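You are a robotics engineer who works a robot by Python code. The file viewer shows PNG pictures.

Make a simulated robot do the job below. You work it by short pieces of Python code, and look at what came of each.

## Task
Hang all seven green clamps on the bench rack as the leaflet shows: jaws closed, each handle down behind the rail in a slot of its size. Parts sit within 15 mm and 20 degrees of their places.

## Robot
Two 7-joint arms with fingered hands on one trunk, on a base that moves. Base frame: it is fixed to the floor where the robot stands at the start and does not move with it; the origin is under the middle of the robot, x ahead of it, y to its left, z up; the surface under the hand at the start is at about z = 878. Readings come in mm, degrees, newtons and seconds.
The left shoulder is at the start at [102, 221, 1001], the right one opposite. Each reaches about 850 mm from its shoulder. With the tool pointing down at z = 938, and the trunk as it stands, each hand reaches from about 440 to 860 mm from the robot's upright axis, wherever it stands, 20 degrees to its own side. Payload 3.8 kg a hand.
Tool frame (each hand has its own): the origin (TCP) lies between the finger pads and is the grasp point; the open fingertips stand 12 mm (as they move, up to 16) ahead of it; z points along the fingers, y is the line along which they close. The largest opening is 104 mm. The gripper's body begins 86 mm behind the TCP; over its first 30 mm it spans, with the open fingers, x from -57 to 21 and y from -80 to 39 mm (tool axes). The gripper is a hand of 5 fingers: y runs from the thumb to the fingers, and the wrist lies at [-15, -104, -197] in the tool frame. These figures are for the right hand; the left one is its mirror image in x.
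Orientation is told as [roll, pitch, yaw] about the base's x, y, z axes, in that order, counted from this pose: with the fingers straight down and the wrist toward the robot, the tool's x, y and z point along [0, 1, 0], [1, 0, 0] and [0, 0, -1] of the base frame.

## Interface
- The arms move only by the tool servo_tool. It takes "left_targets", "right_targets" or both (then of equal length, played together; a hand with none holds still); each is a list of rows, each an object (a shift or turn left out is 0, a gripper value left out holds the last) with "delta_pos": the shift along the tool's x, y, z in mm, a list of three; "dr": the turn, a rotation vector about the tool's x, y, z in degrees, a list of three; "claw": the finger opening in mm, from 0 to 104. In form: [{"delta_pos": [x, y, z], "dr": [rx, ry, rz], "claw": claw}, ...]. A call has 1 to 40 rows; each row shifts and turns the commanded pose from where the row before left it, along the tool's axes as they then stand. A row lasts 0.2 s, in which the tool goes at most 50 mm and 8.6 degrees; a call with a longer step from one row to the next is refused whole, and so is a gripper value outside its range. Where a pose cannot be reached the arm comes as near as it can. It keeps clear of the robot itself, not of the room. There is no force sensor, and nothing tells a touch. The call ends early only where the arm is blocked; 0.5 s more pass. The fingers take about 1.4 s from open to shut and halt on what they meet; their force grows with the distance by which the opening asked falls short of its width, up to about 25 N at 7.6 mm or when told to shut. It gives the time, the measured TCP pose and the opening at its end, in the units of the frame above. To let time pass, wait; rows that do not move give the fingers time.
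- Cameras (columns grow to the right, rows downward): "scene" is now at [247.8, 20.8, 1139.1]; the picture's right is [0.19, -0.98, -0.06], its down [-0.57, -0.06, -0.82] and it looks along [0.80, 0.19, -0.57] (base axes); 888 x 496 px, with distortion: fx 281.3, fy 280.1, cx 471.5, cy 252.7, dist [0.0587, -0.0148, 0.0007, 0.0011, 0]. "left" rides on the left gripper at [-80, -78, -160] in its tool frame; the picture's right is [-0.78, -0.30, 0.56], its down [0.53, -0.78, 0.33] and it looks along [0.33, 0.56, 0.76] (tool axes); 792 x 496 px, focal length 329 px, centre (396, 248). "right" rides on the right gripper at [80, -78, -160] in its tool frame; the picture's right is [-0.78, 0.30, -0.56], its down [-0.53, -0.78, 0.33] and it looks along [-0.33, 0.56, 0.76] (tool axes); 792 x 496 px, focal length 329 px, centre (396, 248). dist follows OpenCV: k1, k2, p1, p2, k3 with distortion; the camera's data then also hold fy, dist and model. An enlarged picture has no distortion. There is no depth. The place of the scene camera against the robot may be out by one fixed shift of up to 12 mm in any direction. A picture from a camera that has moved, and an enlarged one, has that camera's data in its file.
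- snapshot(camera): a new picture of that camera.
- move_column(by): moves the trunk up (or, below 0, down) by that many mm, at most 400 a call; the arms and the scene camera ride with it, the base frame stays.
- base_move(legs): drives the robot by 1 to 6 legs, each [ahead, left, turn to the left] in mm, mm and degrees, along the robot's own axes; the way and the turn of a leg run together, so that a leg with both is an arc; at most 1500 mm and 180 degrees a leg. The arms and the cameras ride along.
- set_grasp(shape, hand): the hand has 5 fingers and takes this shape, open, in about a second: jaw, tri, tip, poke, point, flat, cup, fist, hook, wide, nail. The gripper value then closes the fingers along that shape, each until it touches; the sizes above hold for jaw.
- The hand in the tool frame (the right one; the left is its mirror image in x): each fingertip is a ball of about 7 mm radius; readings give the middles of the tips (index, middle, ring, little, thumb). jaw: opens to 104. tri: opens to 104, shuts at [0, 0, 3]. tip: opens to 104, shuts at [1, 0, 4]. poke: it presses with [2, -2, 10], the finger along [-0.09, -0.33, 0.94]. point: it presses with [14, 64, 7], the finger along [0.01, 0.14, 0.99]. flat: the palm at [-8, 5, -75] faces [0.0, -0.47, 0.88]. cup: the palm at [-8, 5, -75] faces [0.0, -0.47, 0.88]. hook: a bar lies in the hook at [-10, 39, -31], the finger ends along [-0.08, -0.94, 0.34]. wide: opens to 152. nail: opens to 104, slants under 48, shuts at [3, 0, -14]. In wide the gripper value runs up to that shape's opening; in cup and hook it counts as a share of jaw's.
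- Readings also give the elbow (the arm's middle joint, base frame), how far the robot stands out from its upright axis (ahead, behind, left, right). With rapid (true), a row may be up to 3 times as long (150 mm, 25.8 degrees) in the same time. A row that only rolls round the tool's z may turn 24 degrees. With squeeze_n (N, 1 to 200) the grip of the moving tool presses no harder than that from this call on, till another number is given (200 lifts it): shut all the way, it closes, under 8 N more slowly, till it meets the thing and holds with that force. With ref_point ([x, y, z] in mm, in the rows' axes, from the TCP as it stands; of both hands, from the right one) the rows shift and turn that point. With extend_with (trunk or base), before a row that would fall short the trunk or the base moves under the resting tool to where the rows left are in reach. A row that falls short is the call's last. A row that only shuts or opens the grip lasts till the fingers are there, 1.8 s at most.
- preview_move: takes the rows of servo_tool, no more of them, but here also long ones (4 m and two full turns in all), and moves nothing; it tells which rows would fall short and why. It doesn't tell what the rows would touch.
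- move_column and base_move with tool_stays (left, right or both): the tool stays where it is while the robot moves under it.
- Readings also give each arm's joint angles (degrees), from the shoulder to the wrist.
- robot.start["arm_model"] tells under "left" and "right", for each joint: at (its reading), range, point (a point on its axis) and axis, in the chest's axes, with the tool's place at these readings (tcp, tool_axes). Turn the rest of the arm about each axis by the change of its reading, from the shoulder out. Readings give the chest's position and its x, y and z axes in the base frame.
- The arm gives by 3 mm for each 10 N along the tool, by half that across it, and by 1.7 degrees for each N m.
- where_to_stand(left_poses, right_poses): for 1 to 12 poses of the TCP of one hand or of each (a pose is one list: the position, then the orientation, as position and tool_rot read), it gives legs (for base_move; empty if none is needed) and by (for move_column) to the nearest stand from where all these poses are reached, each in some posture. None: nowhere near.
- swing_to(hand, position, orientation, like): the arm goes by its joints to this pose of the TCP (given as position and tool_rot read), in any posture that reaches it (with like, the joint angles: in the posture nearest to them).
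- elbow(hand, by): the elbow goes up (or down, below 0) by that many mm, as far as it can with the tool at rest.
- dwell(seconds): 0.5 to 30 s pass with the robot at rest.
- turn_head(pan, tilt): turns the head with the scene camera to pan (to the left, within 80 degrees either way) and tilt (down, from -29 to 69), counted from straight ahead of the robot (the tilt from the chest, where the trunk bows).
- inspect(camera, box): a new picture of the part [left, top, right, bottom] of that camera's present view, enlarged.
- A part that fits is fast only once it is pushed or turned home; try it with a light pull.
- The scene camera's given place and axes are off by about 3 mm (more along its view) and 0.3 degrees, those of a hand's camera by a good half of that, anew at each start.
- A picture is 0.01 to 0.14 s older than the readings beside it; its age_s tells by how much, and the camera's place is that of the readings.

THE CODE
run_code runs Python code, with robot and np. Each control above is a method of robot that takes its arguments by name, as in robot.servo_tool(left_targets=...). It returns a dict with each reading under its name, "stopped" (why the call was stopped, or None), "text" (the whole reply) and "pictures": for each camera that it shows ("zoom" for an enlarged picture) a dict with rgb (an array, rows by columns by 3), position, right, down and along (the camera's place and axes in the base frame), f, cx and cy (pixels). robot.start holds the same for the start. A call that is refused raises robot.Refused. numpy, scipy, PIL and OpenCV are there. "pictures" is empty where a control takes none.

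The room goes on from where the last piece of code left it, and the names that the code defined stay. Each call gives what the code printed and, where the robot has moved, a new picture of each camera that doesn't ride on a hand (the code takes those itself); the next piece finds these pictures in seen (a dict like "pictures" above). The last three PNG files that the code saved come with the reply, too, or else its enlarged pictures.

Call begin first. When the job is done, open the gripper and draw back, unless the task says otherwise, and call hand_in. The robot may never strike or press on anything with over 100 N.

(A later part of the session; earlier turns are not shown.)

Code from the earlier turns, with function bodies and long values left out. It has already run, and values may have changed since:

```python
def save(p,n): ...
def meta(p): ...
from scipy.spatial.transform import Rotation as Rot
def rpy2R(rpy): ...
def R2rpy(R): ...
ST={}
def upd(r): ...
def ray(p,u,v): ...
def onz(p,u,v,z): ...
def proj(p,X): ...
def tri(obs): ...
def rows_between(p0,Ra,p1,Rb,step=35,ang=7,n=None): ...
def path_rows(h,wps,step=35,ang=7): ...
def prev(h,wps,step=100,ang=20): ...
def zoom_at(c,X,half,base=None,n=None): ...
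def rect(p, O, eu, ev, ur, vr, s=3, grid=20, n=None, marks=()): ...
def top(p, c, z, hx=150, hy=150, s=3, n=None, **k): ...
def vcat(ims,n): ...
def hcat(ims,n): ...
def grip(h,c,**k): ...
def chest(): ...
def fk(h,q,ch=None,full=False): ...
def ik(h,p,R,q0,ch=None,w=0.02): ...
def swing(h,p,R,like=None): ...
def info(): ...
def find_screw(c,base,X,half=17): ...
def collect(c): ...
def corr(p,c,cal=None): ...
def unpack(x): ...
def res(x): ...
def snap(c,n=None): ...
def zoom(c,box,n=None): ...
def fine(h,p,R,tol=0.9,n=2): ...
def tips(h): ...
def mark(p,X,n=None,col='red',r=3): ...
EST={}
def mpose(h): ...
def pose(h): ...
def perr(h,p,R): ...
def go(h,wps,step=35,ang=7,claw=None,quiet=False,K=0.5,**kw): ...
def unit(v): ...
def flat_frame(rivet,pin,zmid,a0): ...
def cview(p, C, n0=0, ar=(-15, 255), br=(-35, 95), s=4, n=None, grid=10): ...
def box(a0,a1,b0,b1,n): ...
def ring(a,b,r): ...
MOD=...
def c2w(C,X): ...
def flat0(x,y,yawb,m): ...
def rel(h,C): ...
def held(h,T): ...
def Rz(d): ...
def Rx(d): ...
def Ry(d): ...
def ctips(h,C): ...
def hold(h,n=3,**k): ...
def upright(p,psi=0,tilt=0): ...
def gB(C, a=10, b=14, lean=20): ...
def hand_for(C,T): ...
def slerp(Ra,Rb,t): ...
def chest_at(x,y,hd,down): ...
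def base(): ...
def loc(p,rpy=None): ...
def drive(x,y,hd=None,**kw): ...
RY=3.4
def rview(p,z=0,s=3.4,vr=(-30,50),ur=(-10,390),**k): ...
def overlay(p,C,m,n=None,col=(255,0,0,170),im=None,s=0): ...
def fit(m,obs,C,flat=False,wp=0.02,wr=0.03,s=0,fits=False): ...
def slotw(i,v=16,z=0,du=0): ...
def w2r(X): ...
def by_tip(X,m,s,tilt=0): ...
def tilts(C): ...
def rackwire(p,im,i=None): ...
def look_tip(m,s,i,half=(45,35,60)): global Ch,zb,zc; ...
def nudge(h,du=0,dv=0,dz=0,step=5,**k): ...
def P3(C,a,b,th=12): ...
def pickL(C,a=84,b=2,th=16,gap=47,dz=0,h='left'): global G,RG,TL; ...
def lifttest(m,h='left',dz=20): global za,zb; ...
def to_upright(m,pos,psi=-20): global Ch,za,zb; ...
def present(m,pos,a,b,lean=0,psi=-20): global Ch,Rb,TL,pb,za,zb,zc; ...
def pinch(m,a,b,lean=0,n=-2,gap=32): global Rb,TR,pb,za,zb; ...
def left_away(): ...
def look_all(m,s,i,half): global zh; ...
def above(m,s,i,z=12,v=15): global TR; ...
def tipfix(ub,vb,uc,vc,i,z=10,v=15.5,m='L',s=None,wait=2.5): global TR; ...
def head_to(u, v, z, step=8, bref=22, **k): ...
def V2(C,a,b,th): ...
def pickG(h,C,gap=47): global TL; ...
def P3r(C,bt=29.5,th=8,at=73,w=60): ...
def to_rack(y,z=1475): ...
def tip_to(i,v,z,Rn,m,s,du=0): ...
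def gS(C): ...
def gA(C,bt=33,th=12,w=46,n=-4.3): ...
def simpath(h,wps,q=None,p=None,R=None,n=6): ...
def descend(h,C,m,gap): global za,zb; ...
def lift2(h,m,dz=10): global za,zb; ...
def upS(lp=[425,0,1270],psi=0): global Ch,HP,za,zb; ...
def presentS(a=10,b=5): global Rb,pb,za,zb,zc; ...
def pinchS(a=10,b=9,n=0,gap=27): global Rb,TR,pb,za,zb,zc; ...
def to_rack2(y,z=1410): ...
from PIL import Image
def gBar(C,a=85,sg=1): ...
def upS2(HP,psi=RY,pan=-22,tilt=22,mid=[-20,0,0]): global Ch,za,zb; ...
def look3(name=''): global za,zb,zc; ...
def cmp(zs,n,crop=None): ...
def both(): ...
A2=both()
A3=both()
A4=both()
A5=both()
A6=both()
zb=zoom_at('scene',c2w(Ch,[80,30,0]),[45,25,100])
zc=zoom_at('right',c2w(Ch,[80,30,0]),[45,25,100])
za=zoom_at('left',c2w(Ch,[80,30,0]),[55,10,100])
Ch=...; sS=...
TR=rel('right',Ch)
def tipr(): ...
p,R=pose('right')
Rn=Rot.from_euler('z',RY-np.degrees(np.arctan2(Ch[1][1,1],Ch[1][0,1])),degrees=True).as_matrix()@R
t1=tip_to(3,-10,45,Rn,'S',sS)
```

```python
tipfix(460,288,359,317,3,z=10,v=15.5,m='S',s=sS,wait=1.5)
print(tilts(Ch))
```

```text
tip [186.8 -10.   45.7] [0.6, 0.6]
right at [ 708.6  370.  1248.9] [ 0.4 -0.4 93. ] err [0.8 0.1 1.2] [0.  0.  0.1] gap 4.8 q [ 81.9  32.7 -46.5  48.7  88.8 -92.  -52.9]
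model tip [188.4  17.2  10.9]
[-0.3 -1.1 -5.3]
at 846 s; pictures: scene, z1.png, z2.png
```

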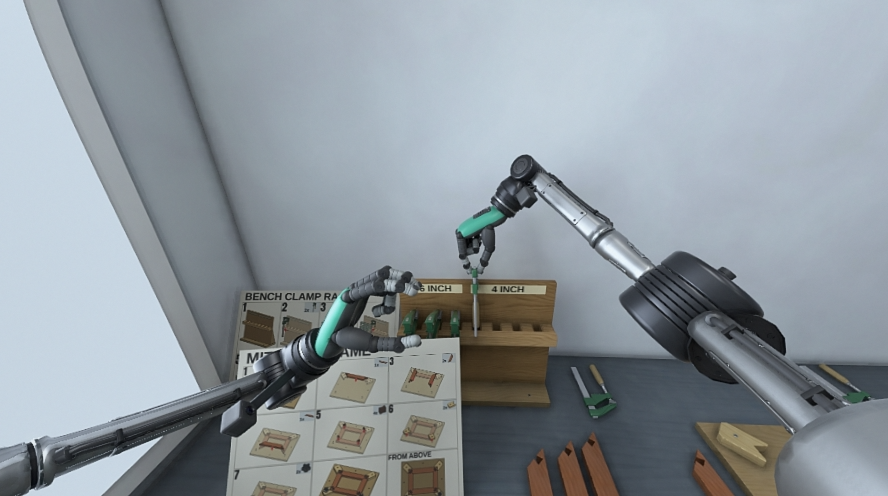

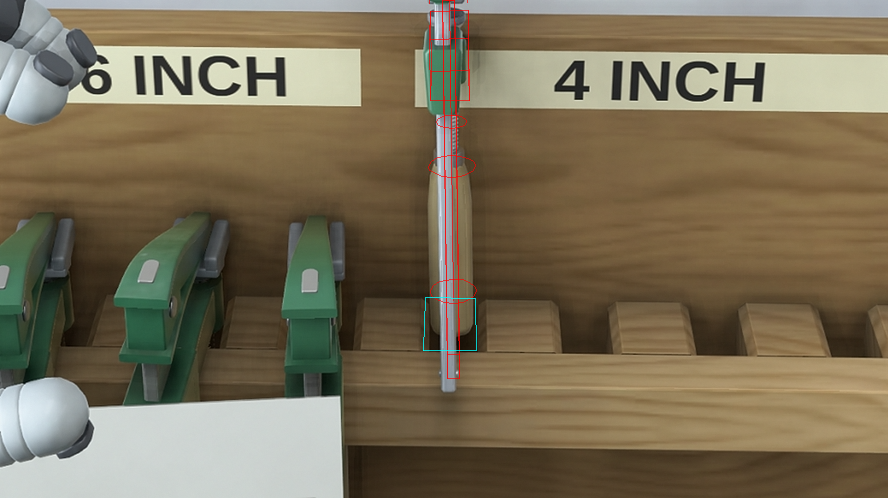

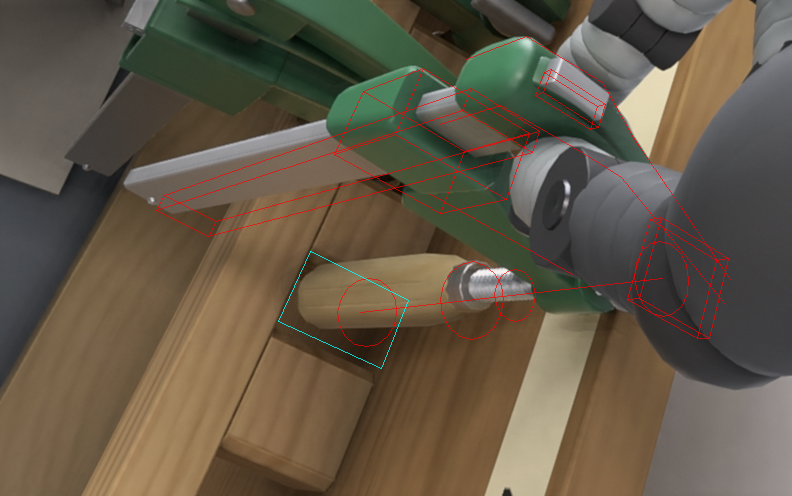

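```python
X,e=tri([(zb,451,327),(zc,322,296)]);print(w2r(X),e)
Ch,sS=fit('S',[(zb,'bem',448,391),(zb,'bolm',446,114),(zb,'tip',451,327),(zb,'fer',451,155),(zc,'top',575,92),(zc,'tip',322,296),(zc,'fer',460,285),(zc,'pin2',152,200)],Ch,s=sS,fits=True,wp=.05,wr=.01)
TR=rel('right',Ch);print(sS,tilts(Ch),tipr(),ctips('right',Ch)[[0,4]])
overlay(zc,Ch,'S','z2.png',s=sS)
```

```text
[187.7   6.6   5.6] [0.1, 0.1]
fit resid [2.  3.  0.7 0.3 1.9 0.3 1.8 0.6] change [-1.7  0.7 -1.6  0.1  2.8 -1.4  2.7]
4.319480276524098 [ 1.1 -0.8 -8.2] [187.9   6.6   4.8] [[  9.1   8.6 -13.3]
 [  9.2   8.6   8.6]]
at 846 s; pictures: z2.png
```

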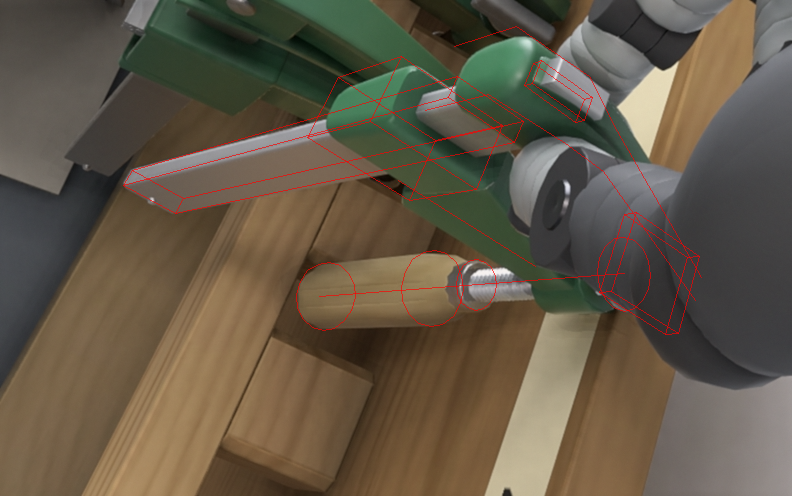

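```python
nudge('right',-0.3,7,1,step=2)
nudge('right',0,0,-12,step=3,quiet=True);nudge('right',0,-2,-17,step=4)
print(ST['right_finger_gap'],ST['right_fingertips'])
look_tip('S',sS,3,(50,35,90))
```

```text
right at [ 716.6  372.  1249.8] [ 0.4 -0.4 93. ] err [1.4 1.3 0.5] [0.  0.  0.1] gap 4.9 q [ 83.7  30.7 -46.8  43.8  88.1 -92.2 -55.3]
right at [ 711.7  373.  1231.3] [-0.1 -0.8 93.2] err [1.6 0.1 8.7] [ 0.4 -0.4 -0. ] gap 5.2 q [ 79.9  32.3 -46.   48.   88.3 -90.1 -54.7]
5.2 [[0.7, 9.6, 3.9], [-8.3, -2.1, -60.0], [-24.9, -4.1, -66.2], [-37.0, -6.6, -70.5], [1.3, -11.2, 2.5]]
model tip [183.9  11.  -12.6]
at 851 s; pictures: scene, z1.png, z2.png
```

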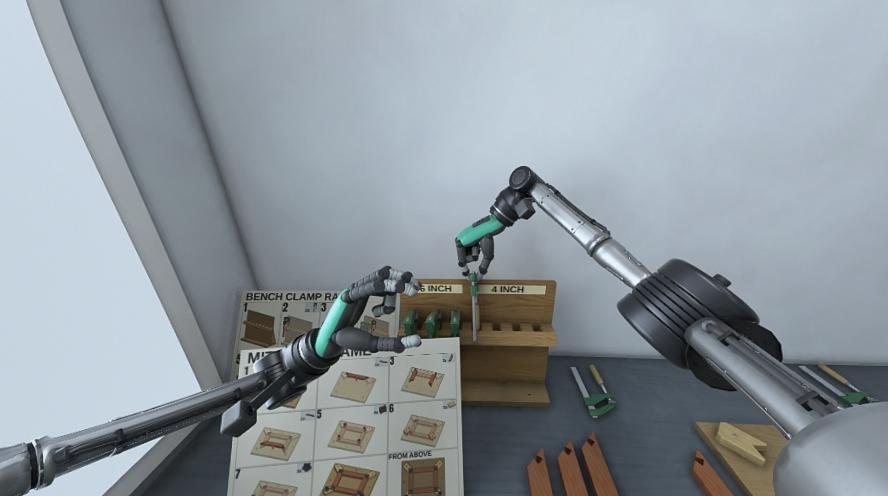

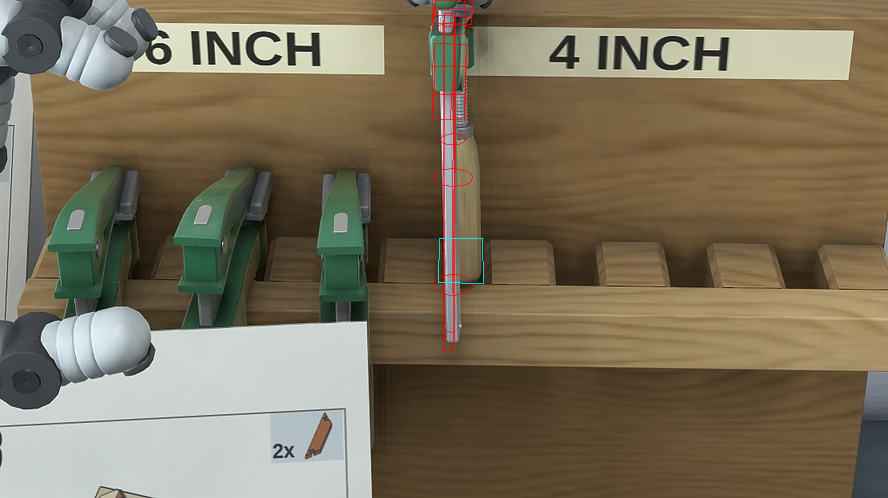

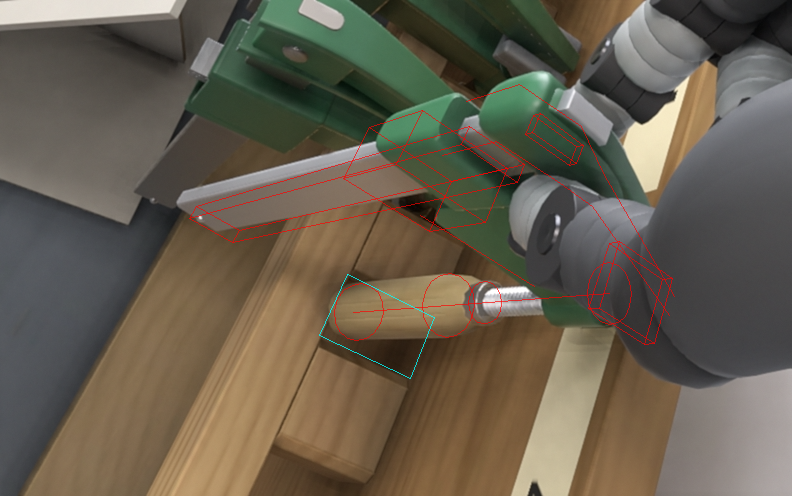

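```python
X,e=tri([(zb,465,277),(zc,352,312)]);print(w2r(X),e)
EST.pop('right',None)
nudge('right',0,0,12,step=4)
upd(robot.dwell(seconds=1.5))
print(ST['right_finger_gap'],ST['right_fingertips'])
look_all('S',sS,3,(50,35,100))
```

```text
[188.1   6.1  -0.8] [1.2, 1.2]
right at [ 712.6  374.  1234.2] [ 0.4 -0.4 93.1] err [ 0.9  1.  -9.1] [-0.4  0.5 -0.1] gap 4.9 q [ 80.9  31.6 -46.1  46.8  87.9 -90.9 -54.7]
4.9 [[0.7, 9.6, 3.9], [-8.3, -2.1, -60.0], [-24.9, -4.1, -66.2], [-37.0, -6.6, -70.5], [0.6, -11.8, 2.9]]
model tip [184.7  10.7  -9.5]
at 853 s; pictures: scene, z1.png, z2.png, z3.png
```

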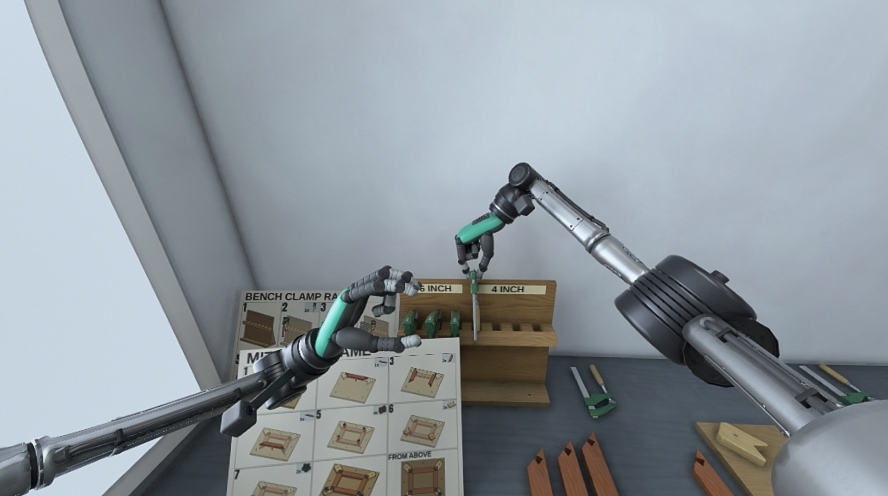

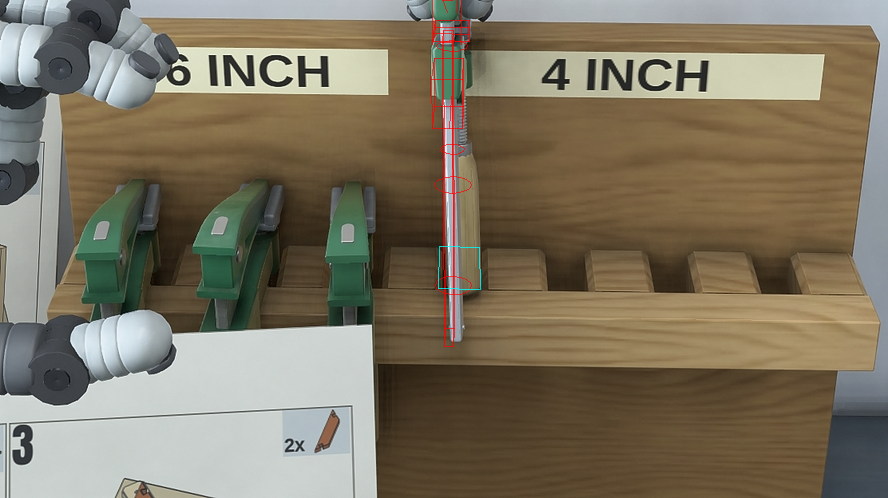

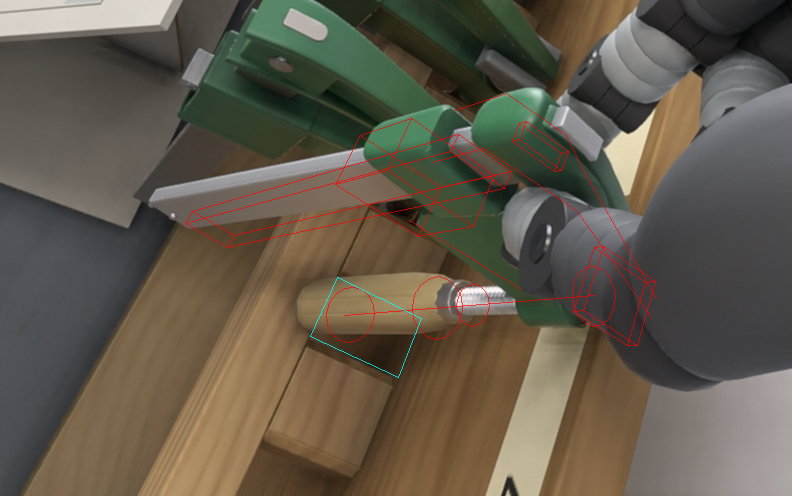

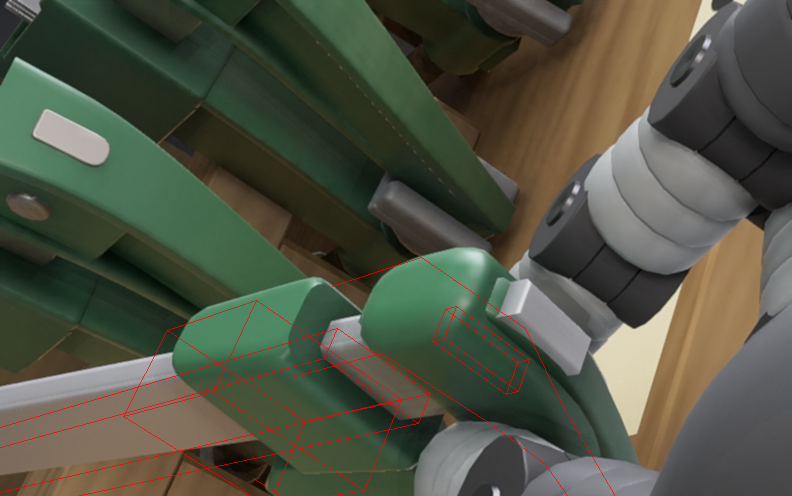

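```python
X,e=tri([(zb,464,288),(zc,320,310)]);print(w2r(X),e)
Ch,sS=fit('S',[(zb,'bem',457,341),(zb,'bolm',449,99),(zb,'tip',464,288),(zb,'fer',463,150),(zc,'top',579,127),(zc,'tip',320,310),(zc,'fer',455,300),(zc,'pin2',173,215)],Ch,s=0,fits=True,wp=.02,wr=.01)
TR=rel('right',Ch);print(sS,tilts(Ch),tipr(),ctips('right',Ch)[[0,4]])
r=tipr()
nudge('right',0,0,8-r[2],step=3,quiet=True)
nudge('right',187.35-r[0],16-r[1],0,step=2.5)
upd(robot.dwell(seconds=2))
look_tip('S',sS,3,(50,35,90))
```

```text
[189.4  -1.4   1.7] [0.2, 0.2]
fit resid [0.8 0.6 0.6 2.  1.  1.6 0.6 1.6] change [-0.4  0.6 10.6 -1.9  4.4 -1.9  1.4]
1.4153729932774275 [  3.   -2.3 -12.6] [189.8  -3.1   2.1] [[ 17.6  12.5 -13.8]
 [ 17.5  13.5   7.6]]
right at [ 728.7  376.4 1244.2] [ 0.2 -0.5 93.3] err [-3.7 -0.   4.7] [ 0.1 -0.1  0.1] gap 4.3 q [ 87.   25.8 -46.9  32.4  86.2 -91.8 -61.2]
model tip [187.4  13.8  11.6]
at 858 s; pictures: scene, z1.png, z2.png
```

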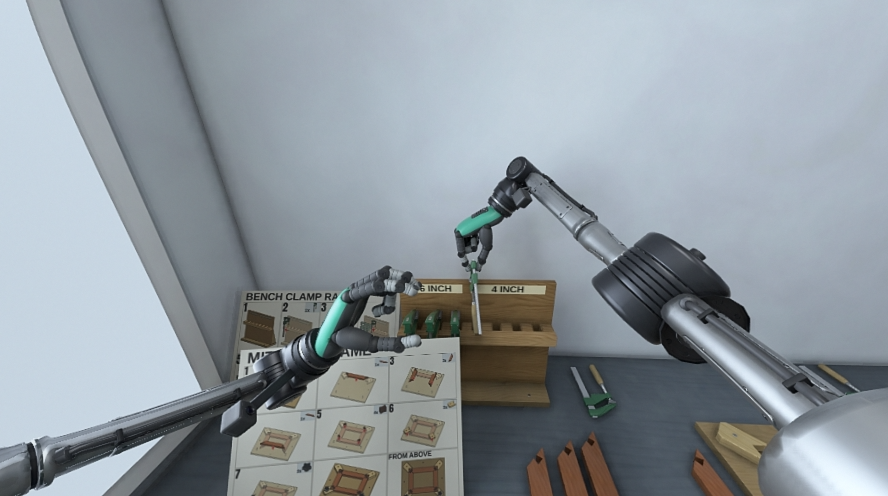

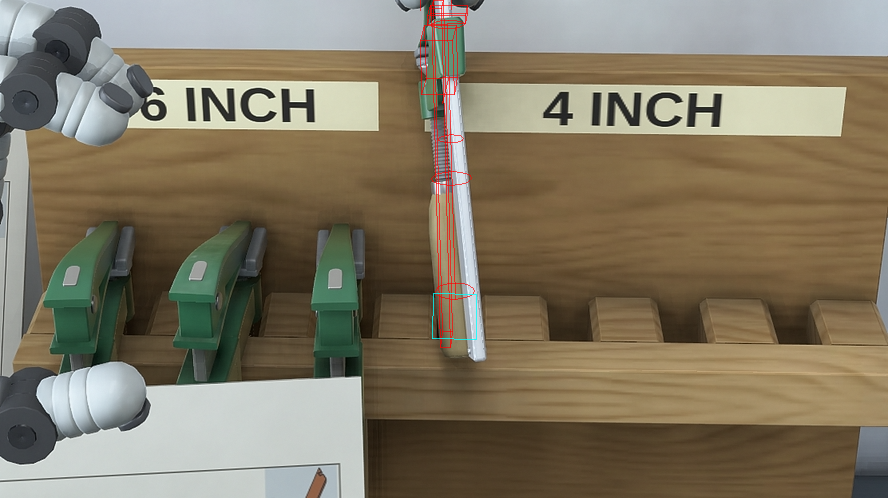

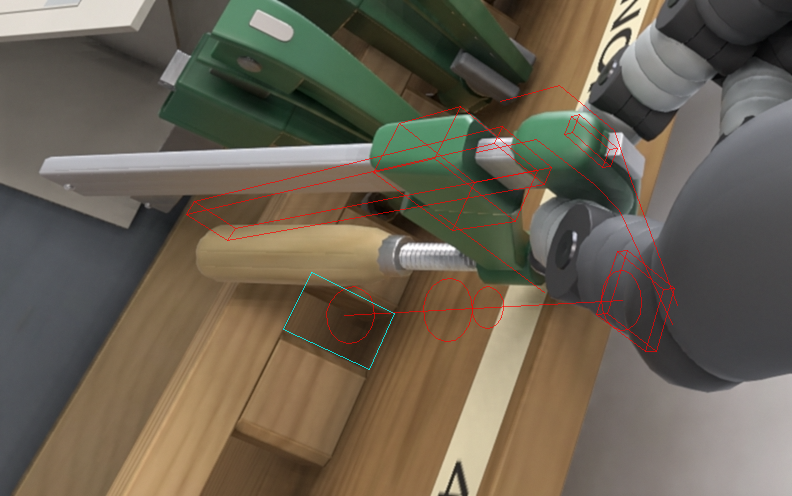

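```python
EST.pop('right',None)
nudge('right',0,-32,6,step=4)
upd(robot.dwell(seconds=3))
print(ST['right_finger_gap'],ST['right_fingertips'])
look_all('S',sS,3,(50,35,110))
za=zoom_at('left',c2w(Ch,[80,30,0]),[70,10,110]);overlay(za,Ch,'S','z3.png')
```

```text
right at [ 700.7  373.1 1243.8] [ 0.3 -0.4 93. ] err [ 3.7 -1.5 -6.3] [-0.1  0.1 -0.3] gap 4.3 q [ 80.4  34.6 -48.1  53.1  90.7 -90.3 -50.8]
4.3 [[1.7, 7.9, 3.4], [-8.3, -2.1, -60.0], [-24.9, -4.1, -66.2], [-37.0, -6.6, -70.5], [1.3, -12.2, 2.1]]
model tip [189.4 -14.7  11.3]
at 864 s; pictures: scene, z1.png, z2.png, z3.png
```

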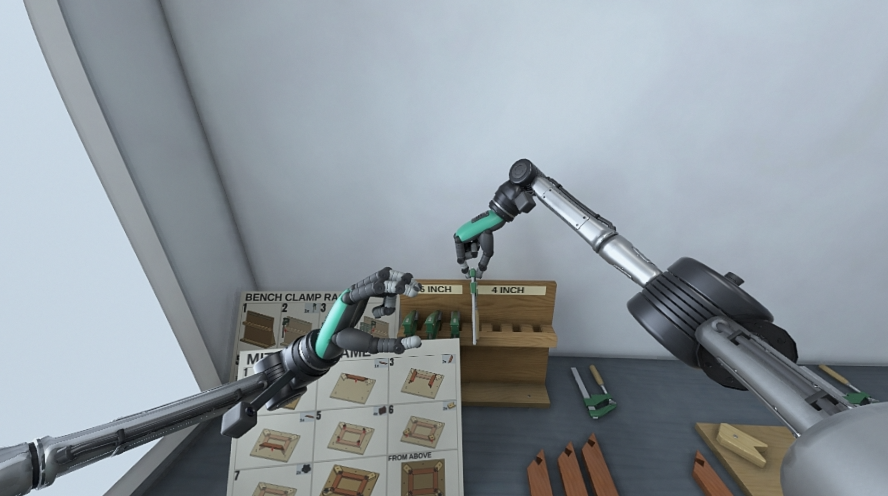

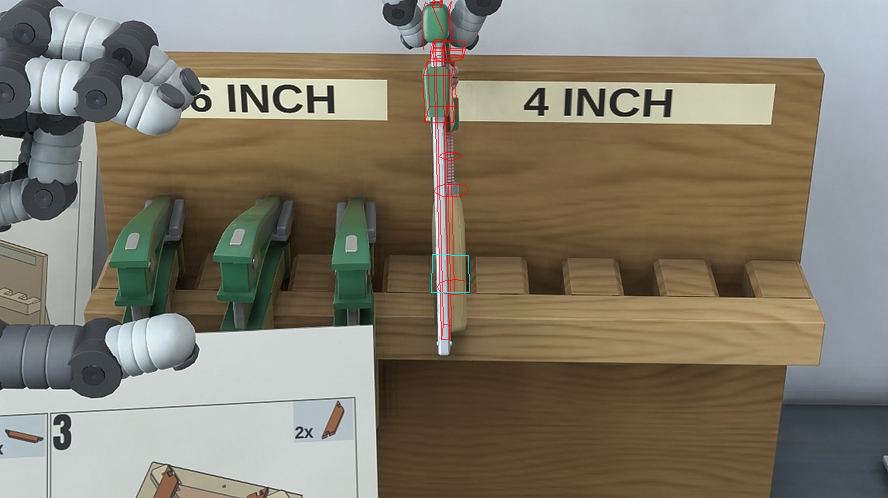

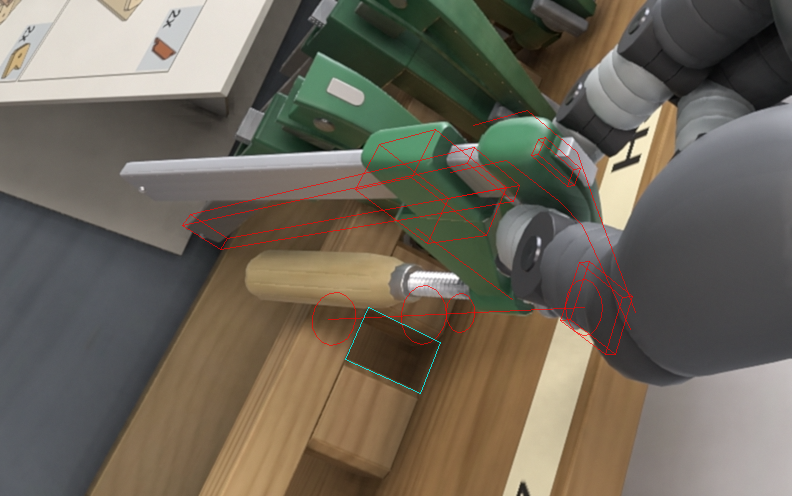

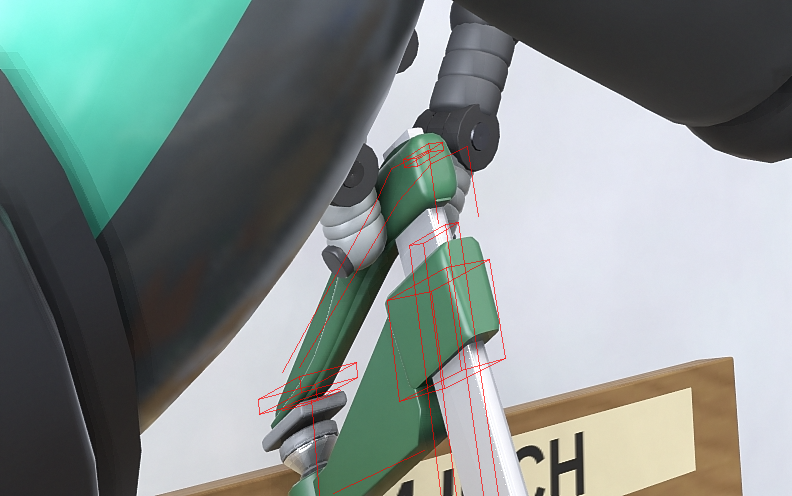

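```python
Ch,sS=fit('S',[(zb,'bem',444,353),(zb,'bolm',437,117),(zb,'tip',452,326),(zb,'fer',450,190),(zc,'top',578,162),(zc,'tip',266,277),(zc,'fer',403,283),(zc,'pin2',142,188),(za,'bto',411,130),(za,'bol',482,340)],Ch,s=0,fits=True,wp=.02,wr=.005)
TR=rel('right',Ch);print(sS,tilts(Ch),tipr(),ctips('right',Ch)[[0,4]])
hcat([overlay(zc,Ch,'S',s=sS),overlay(za,Ch,'S',s=sS)],'z3.png')
tg=hand_for(by_tip(slotw(3,-6,22),'S',sS),TR);print(tg[0],R2rpy(tg[1]),pose('right')[0])
simpath('right',[tg,hand_for(by_tip(slotw(3,15,-100),'S',sS),TR)])
```

```text
fit resid [1.1 1.9 1.2 2.2 0.6 2.1 0.7 1.7 2.1 1.1] change [ 2.2  1.3  2.1 -0.4 10.   0.1  1.9]
1.9309164236740515 [  2.7  -2.4 -22.6] [187.6 -43.3  12.3] [[ 17.9  13.2 -10.9]
 [ 17.3  14.1   9.2]]
[ 676.6  364.9 1249. ] [-22.3  -2.3  96.3] [ 700.9  373.2 1243.8]
[ 67.3  51.6 -44.2  88.8  85.6 -73.3 -48.2] 0.0 elbow [ 430.8   22.  1295.2]
[ 55.7  50.6 -46.9  84.   83.9 -60.5 -56.8] 0.0 elbow [ 418.    20.3 1254.9]
at 864 s; pictures: z3.png
```

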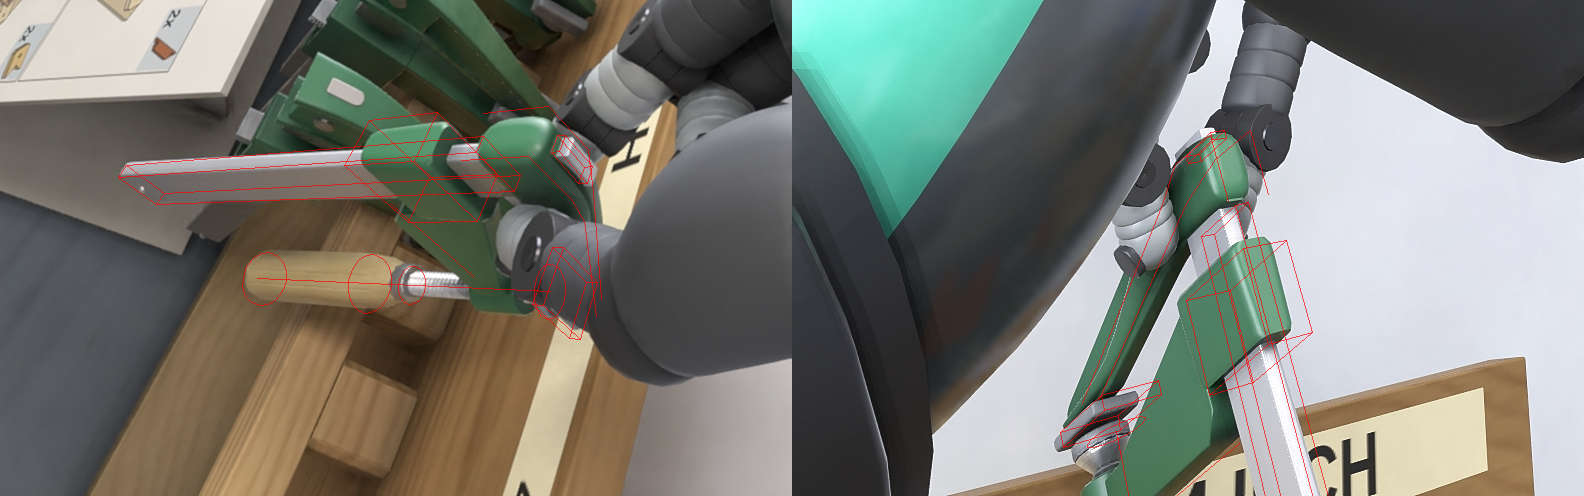

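```python
go('right',[(pose('right')[0]+[-14,-3,6],slerp(pose('right')[1],tg[1],.3)),tg],step=5,ang=2)
upd(robot.dwell(seconds=2))
print(ST['right_finger_gap'],ST['right_fingertips'])
look_tip('S',sS,3,(50,35,100))
```

```text
right at [ 677.3  364.7 1250.5] [-22.3  -2.6  96.7] err [ 0.7 -0.2  1.5] [0.3 0.1 0.4] gap 4.3 q [ 66.9  51.2 -43.3  88.9  85.6 -73.7 -48.3]
4.3 [[1.7, 7.9, 3.4], [-8.3, -2.1, -60.0], [-24.9, -4.1, -66.2], [-37.0, -6.6, -70.5], [-0.5, -11.8, 3.0]]
model tip [186.3  -5.3  23.3]
at 869 s; pictures: scene, z1.png, z2.png
```

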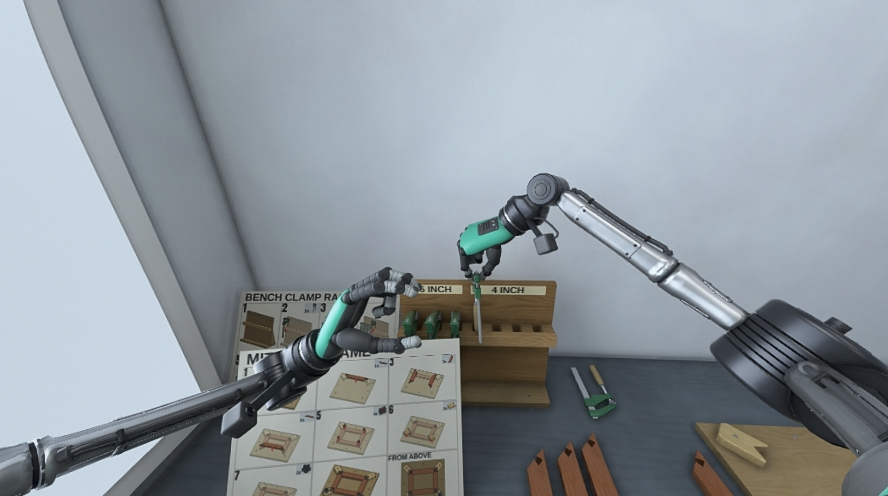

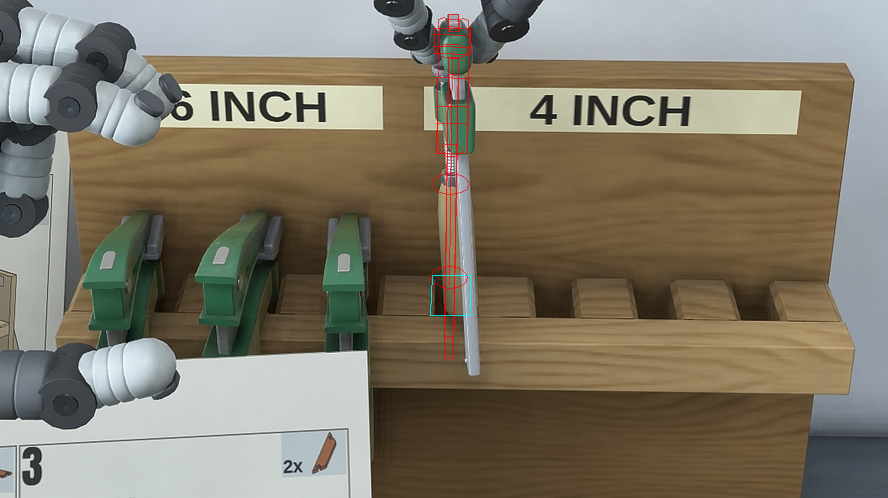

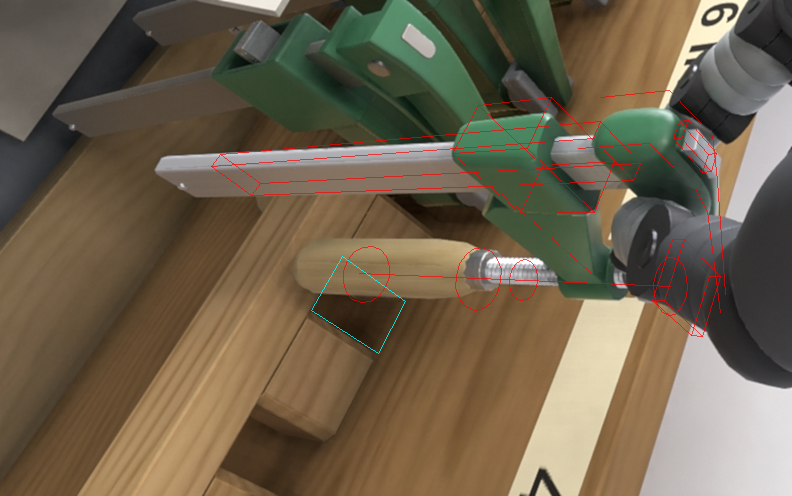

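```python
Ch,sS=fit('S',[(zb,'top',453,21),(zb,'bem',474,374),(zb,'bolm',461,153),(zb,'tip',458,311),(zb,'fer',452,183),(zc,'top',700,148),(zc,'tip',316,265),(zc,'fer',482,269),(zc,'pin2',181,186),(zc,'bol2',455,160)],Ch,s=sS,fits=True,wp=.03,wr=.005)
TR=rel('right',Ch);print(sS,tilts(Ch),tipr(),ctips('right',Ch)[[0,4]])
hcat([overlay(zc,Ch,'S',s=sS),overlay(zb,Ch,'S',s=sS)],'z3.png')
```

```text
fit resid [0.7 1.6 0.5 0.2 2.5 0.8 1.3 0.4 0.9 1.9] change [ 2.9  1.2 -1.5 -3.7  5.4  5.4  0.3]
2.211426649674171 [-5.8 -3.1 -5.6] [190.9 -18.6  16.9] [[15.4 12.3 -9.7]
 [15.9 13.3 10. ]]
at 869 s; pictures: z3.png
```

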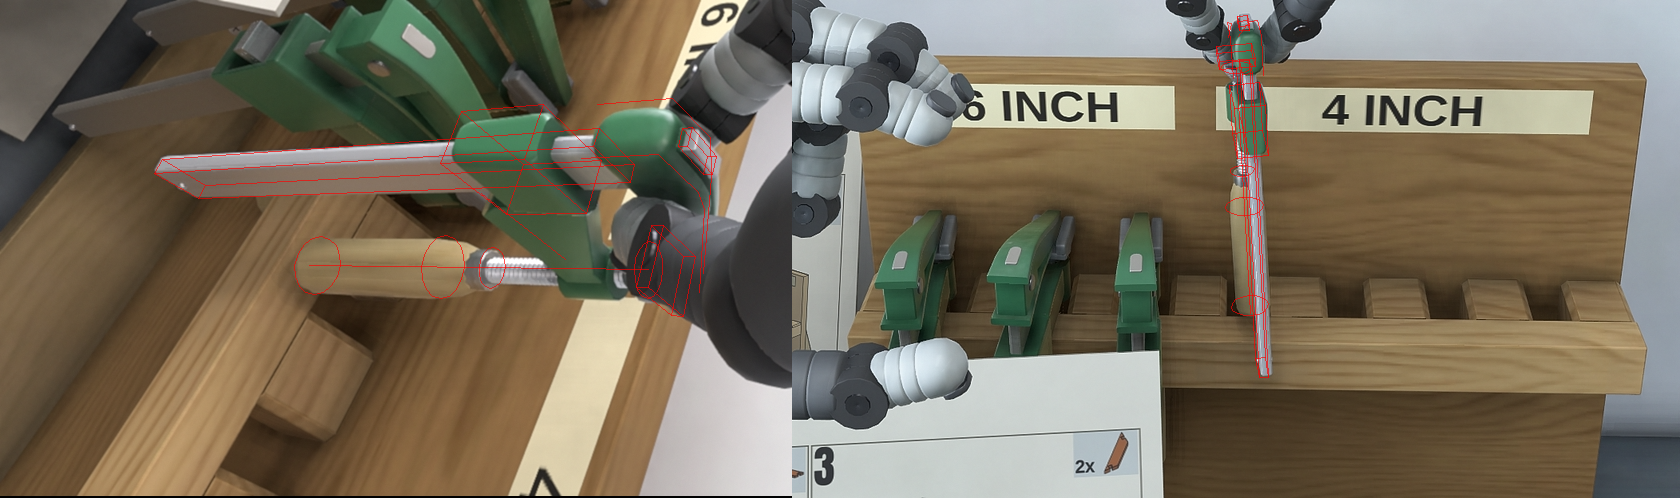

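```python
tg=hand_for(by_tip(slotw(3,11,13),'S',sS),TR);print(tg[0],R2rpy(tg[1]))
go('right',[tg],step=3,ang=1)
upd(robot.dwell(seconds=2))
print(ST['right_finger_gap'],ST['right_fingertips'])
look_tip('S',sS,3,(50,35,100))
```

```text
[ 692.   364.5 1243. ] [-28.   -5.6  91.3]
right at [ 691.7  366.  1242.7] [-28.   -5.7  91.4] err [-0.3  1.5 -0.3] [ 0.1 -0.   0.1] gap 5.1 q [ 62.7  54.  -42.8  93.7  79.4 -64.6 -43.5]
3.5 [[4.9, 9.6, 5.1], [-8.3, -2.1, -60.0], [-24.9, -4.1, -66.2], [-37.0, -6.6, -70.5], [-0.9, -9.2, 2.1]]
model tip [185.6  10.9  12.8]
at 873 s; pictures: scene, z1.png, z2.png
```

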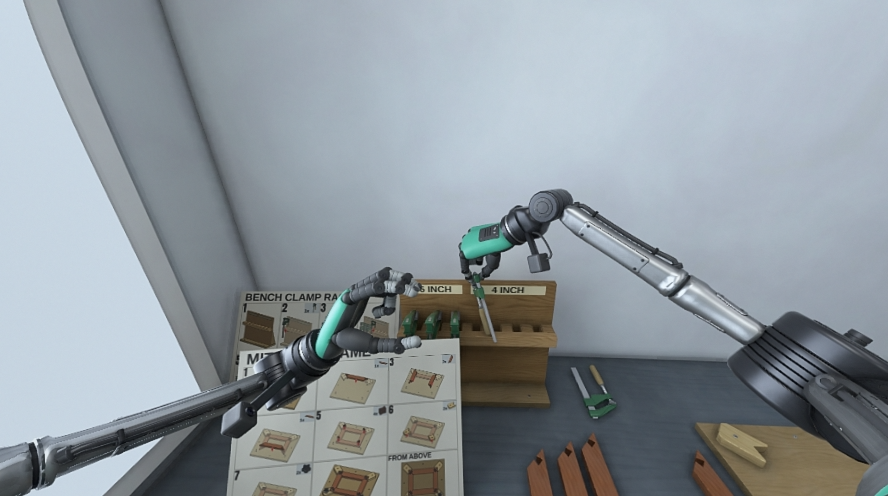

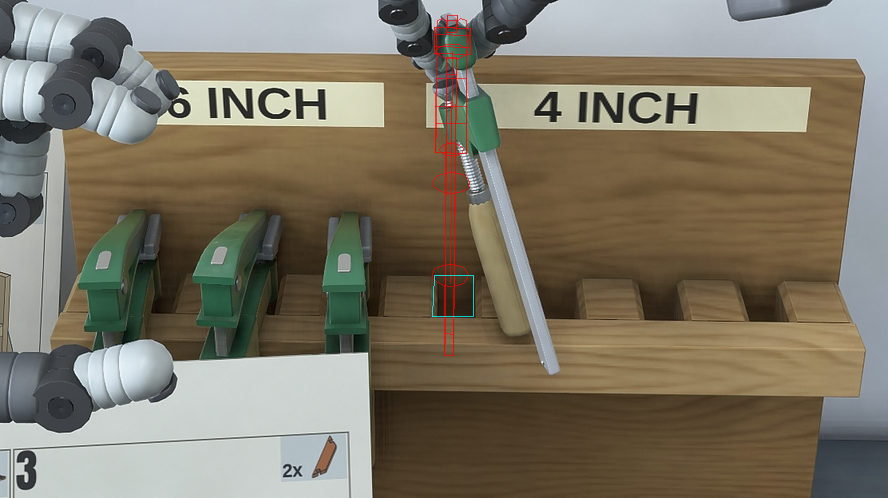

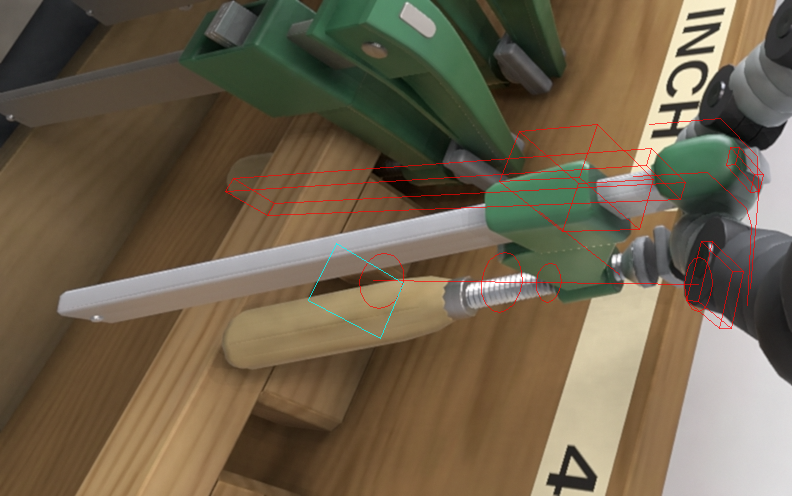

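```python
Ch,sS=fit('S',[(zb,'top',450,19),(zb,'bem',553,373),(zb,'bolm',487,149),(zb,'tip',517,329),(zb,'fer',479,198),(zc,'top',750,170),(zc,'tip',241,340),(zc,'fer',458,298),(zc,'pin2',95,317),(zc,'bolm',487,193)],Ch,s=sS,fits=True,wp=.03,wr=.005)
TR=rel('right',Ch);print(sS,tilts(Ch),tipr(),ctips('right',Ch)[[0,4]])
print('boss',w2r(c2w(Ch,[55+sS,64,0])),'pad',w2r(c2w(Ch,[37,66,0])),'bar end',w2r(c2w(Ch,[159,0,0])))
hcat([overlay(zc,Ch,'S',s=sS),overlay(zb,Ch,'S',s=sS)],'z3.png')
zh=zoom_at('scene',c2w(Ch,[20,15,0]),[20,20,35]);za=zoom_at('left',c2w(Ch,[25,20,0]),[35,10,40]);zi=zoom('right',[330,255,430,335])
hcat([Image.fromarray(q['rgb']).crop((150,0,700,496)) for q in (zh,za,zi)],'z2.png')
```

```text
fit resid [0.7 1.7 1.2 0.9 1.  1.7 0.3 0.1 1.  1.3] change [ -1.3   0.9   1.1 -15.   10.1  14.7   2.2]
4.435596939729523 [-14.8 -14.3 -11. ] [217.1 -19.5   7.5] [[ 13.1  17.8 -10.2]
 [ 14.4  15.5   9.5]]
boss [186.2   4.2 110.6] pad [179.7   9.5 131.5] bar end [227.3 -72.   29.8]
at 873 s; pictures: z3.png, z2.png
```

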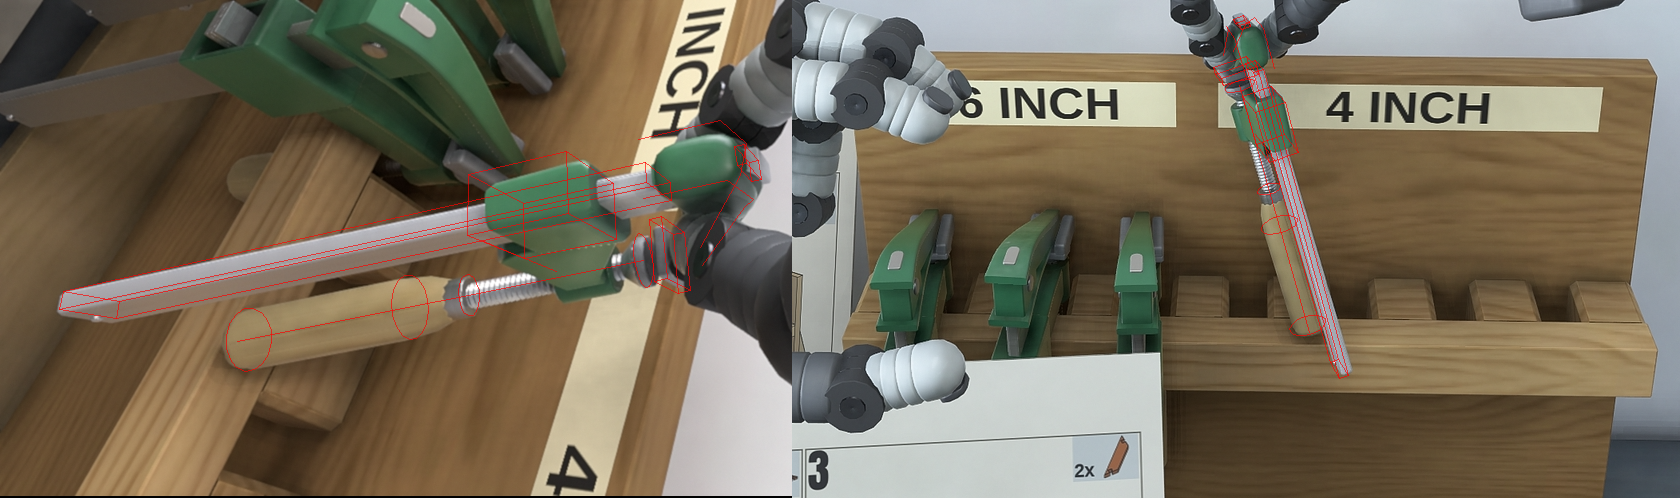

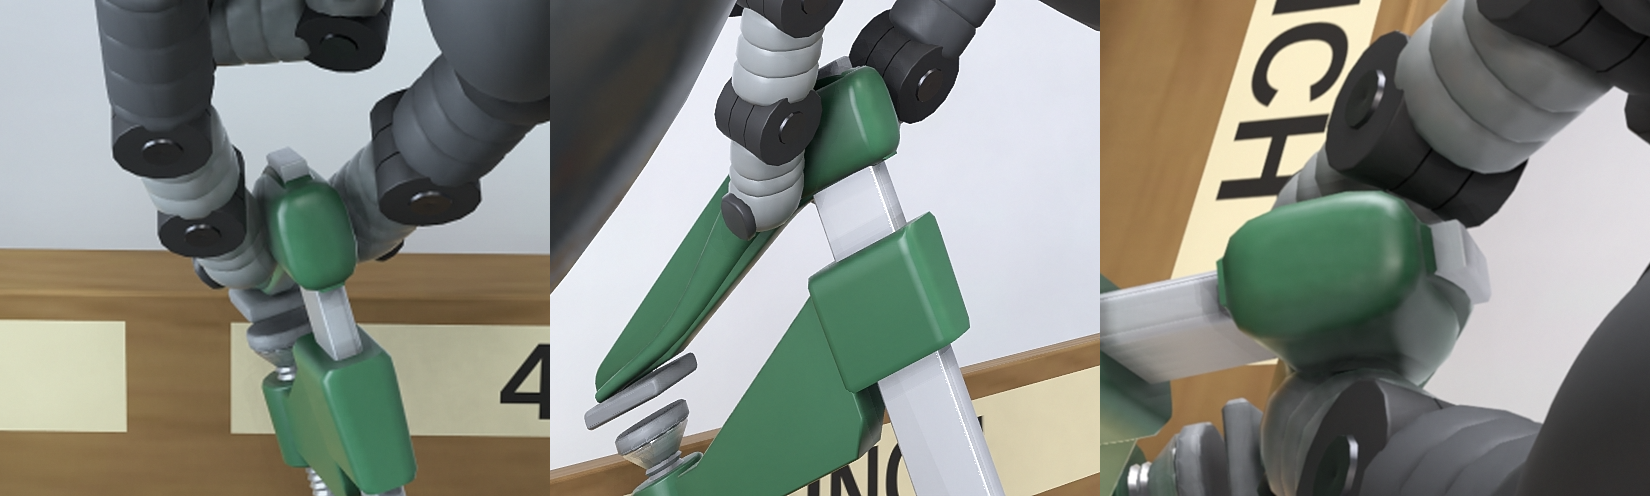

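```python
nudge('right',0,0,4,step=2,squeeze_n=7)
hold('right',4)
print(ST['right_finger_gap'],ST['right_fingertips'])
look_tip('S',sS,3,(50,35,100))
```

```text
right at [ 692.   366.1 1246.8] [-28.   -5.7  91.4] err [ 0.2  0.9 -0.1] [ 0. -0.  0.] gap 2.8 q [ 63.2  53.9 -42.7  93.7  79.5 -65.2 -43.3]
2.8 [[0.7, 9.4, 4.6], [-8.3, -2.1, -60.0], [-24.9, -4.1, -66.2], [-37.0, -6.6, -70.5], [1.9, -11.6, 2.6]]
model tip [216.9 -19.2  11.3]
at 875 s; pictures: scene, z1.png, z2.png
```

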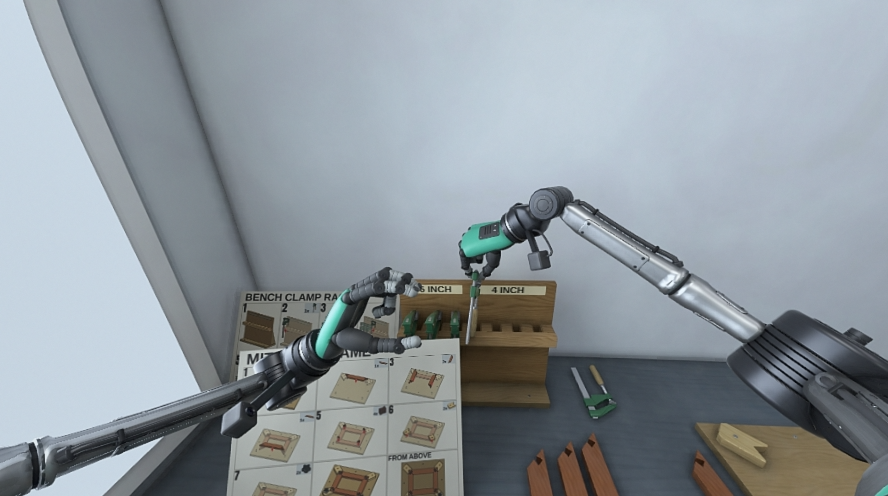

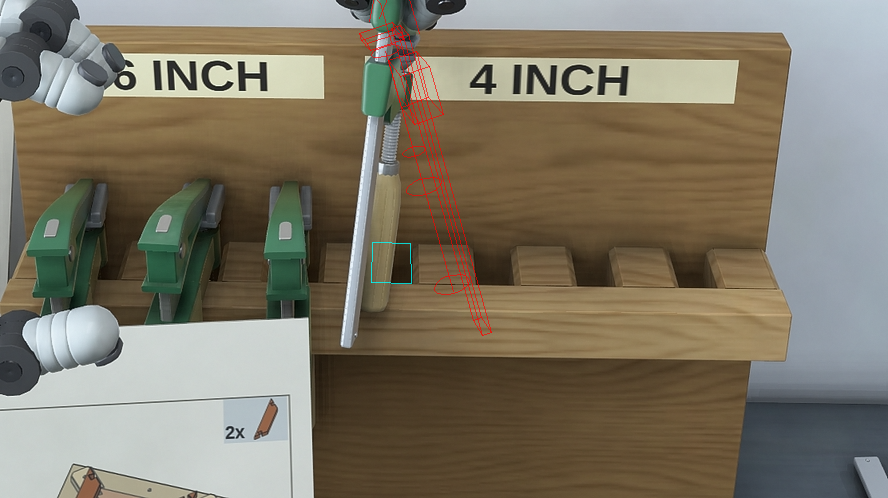

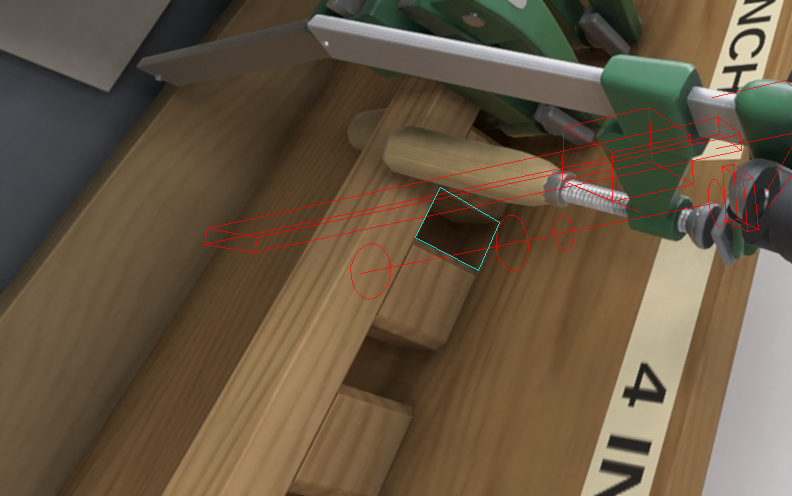

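```python
Ch,sS=fit('S',[(zb,'bem',347,346),(zb,'bolm',376,115),(zb,'tip',377,305),(zb,'fer',389,168),(zc,'tip',400,150),(zc,'fer',556,188),(zc,'pin2',326,43),(zc,'bolm',605,68)],Ch,s=sS,fits=True,wp=.05,wr=.005)
TR=rel('right',Ch);print(sS,tilts(Ch),tipr(),ctips('right',Ch)[[0,4]])
upd(robot.dwell(seconds=1.0))
print(ST['right_finger_gap'],ST['right_fingertips'])
look_tip('S',sS,3,(60,35,115))
za=zoom_at('left',c2w(Ch,[25,20,0]),[35,10,40]);save(za,'z3.png')
```

```text
fit resid [1.  1.3 2.7 1.1 1.1 0.9 1.9 1.4] change [ -2.2  -4.6   3.   17.5   1.6 -27.4   1. ]
5.45279766286494 [ 10.7   6.  -12.2] [178.  -28.9   9.6] [[ 16.6  18.8 -15.8]
 [ 15.4  20.    5.3]]
3.6 [[0.7, 9.4, 4.6], [-8.3, -2.1, -60.0], [-24.9, -4.1, -66.2], [-37.0, -6.6, -70.5], [-0.6, -11.9, 3.0]]
model tip [178.1 -28.8   9.6]
at 876 s; pictures: scene, z1.png, z2.png, z3.png
```

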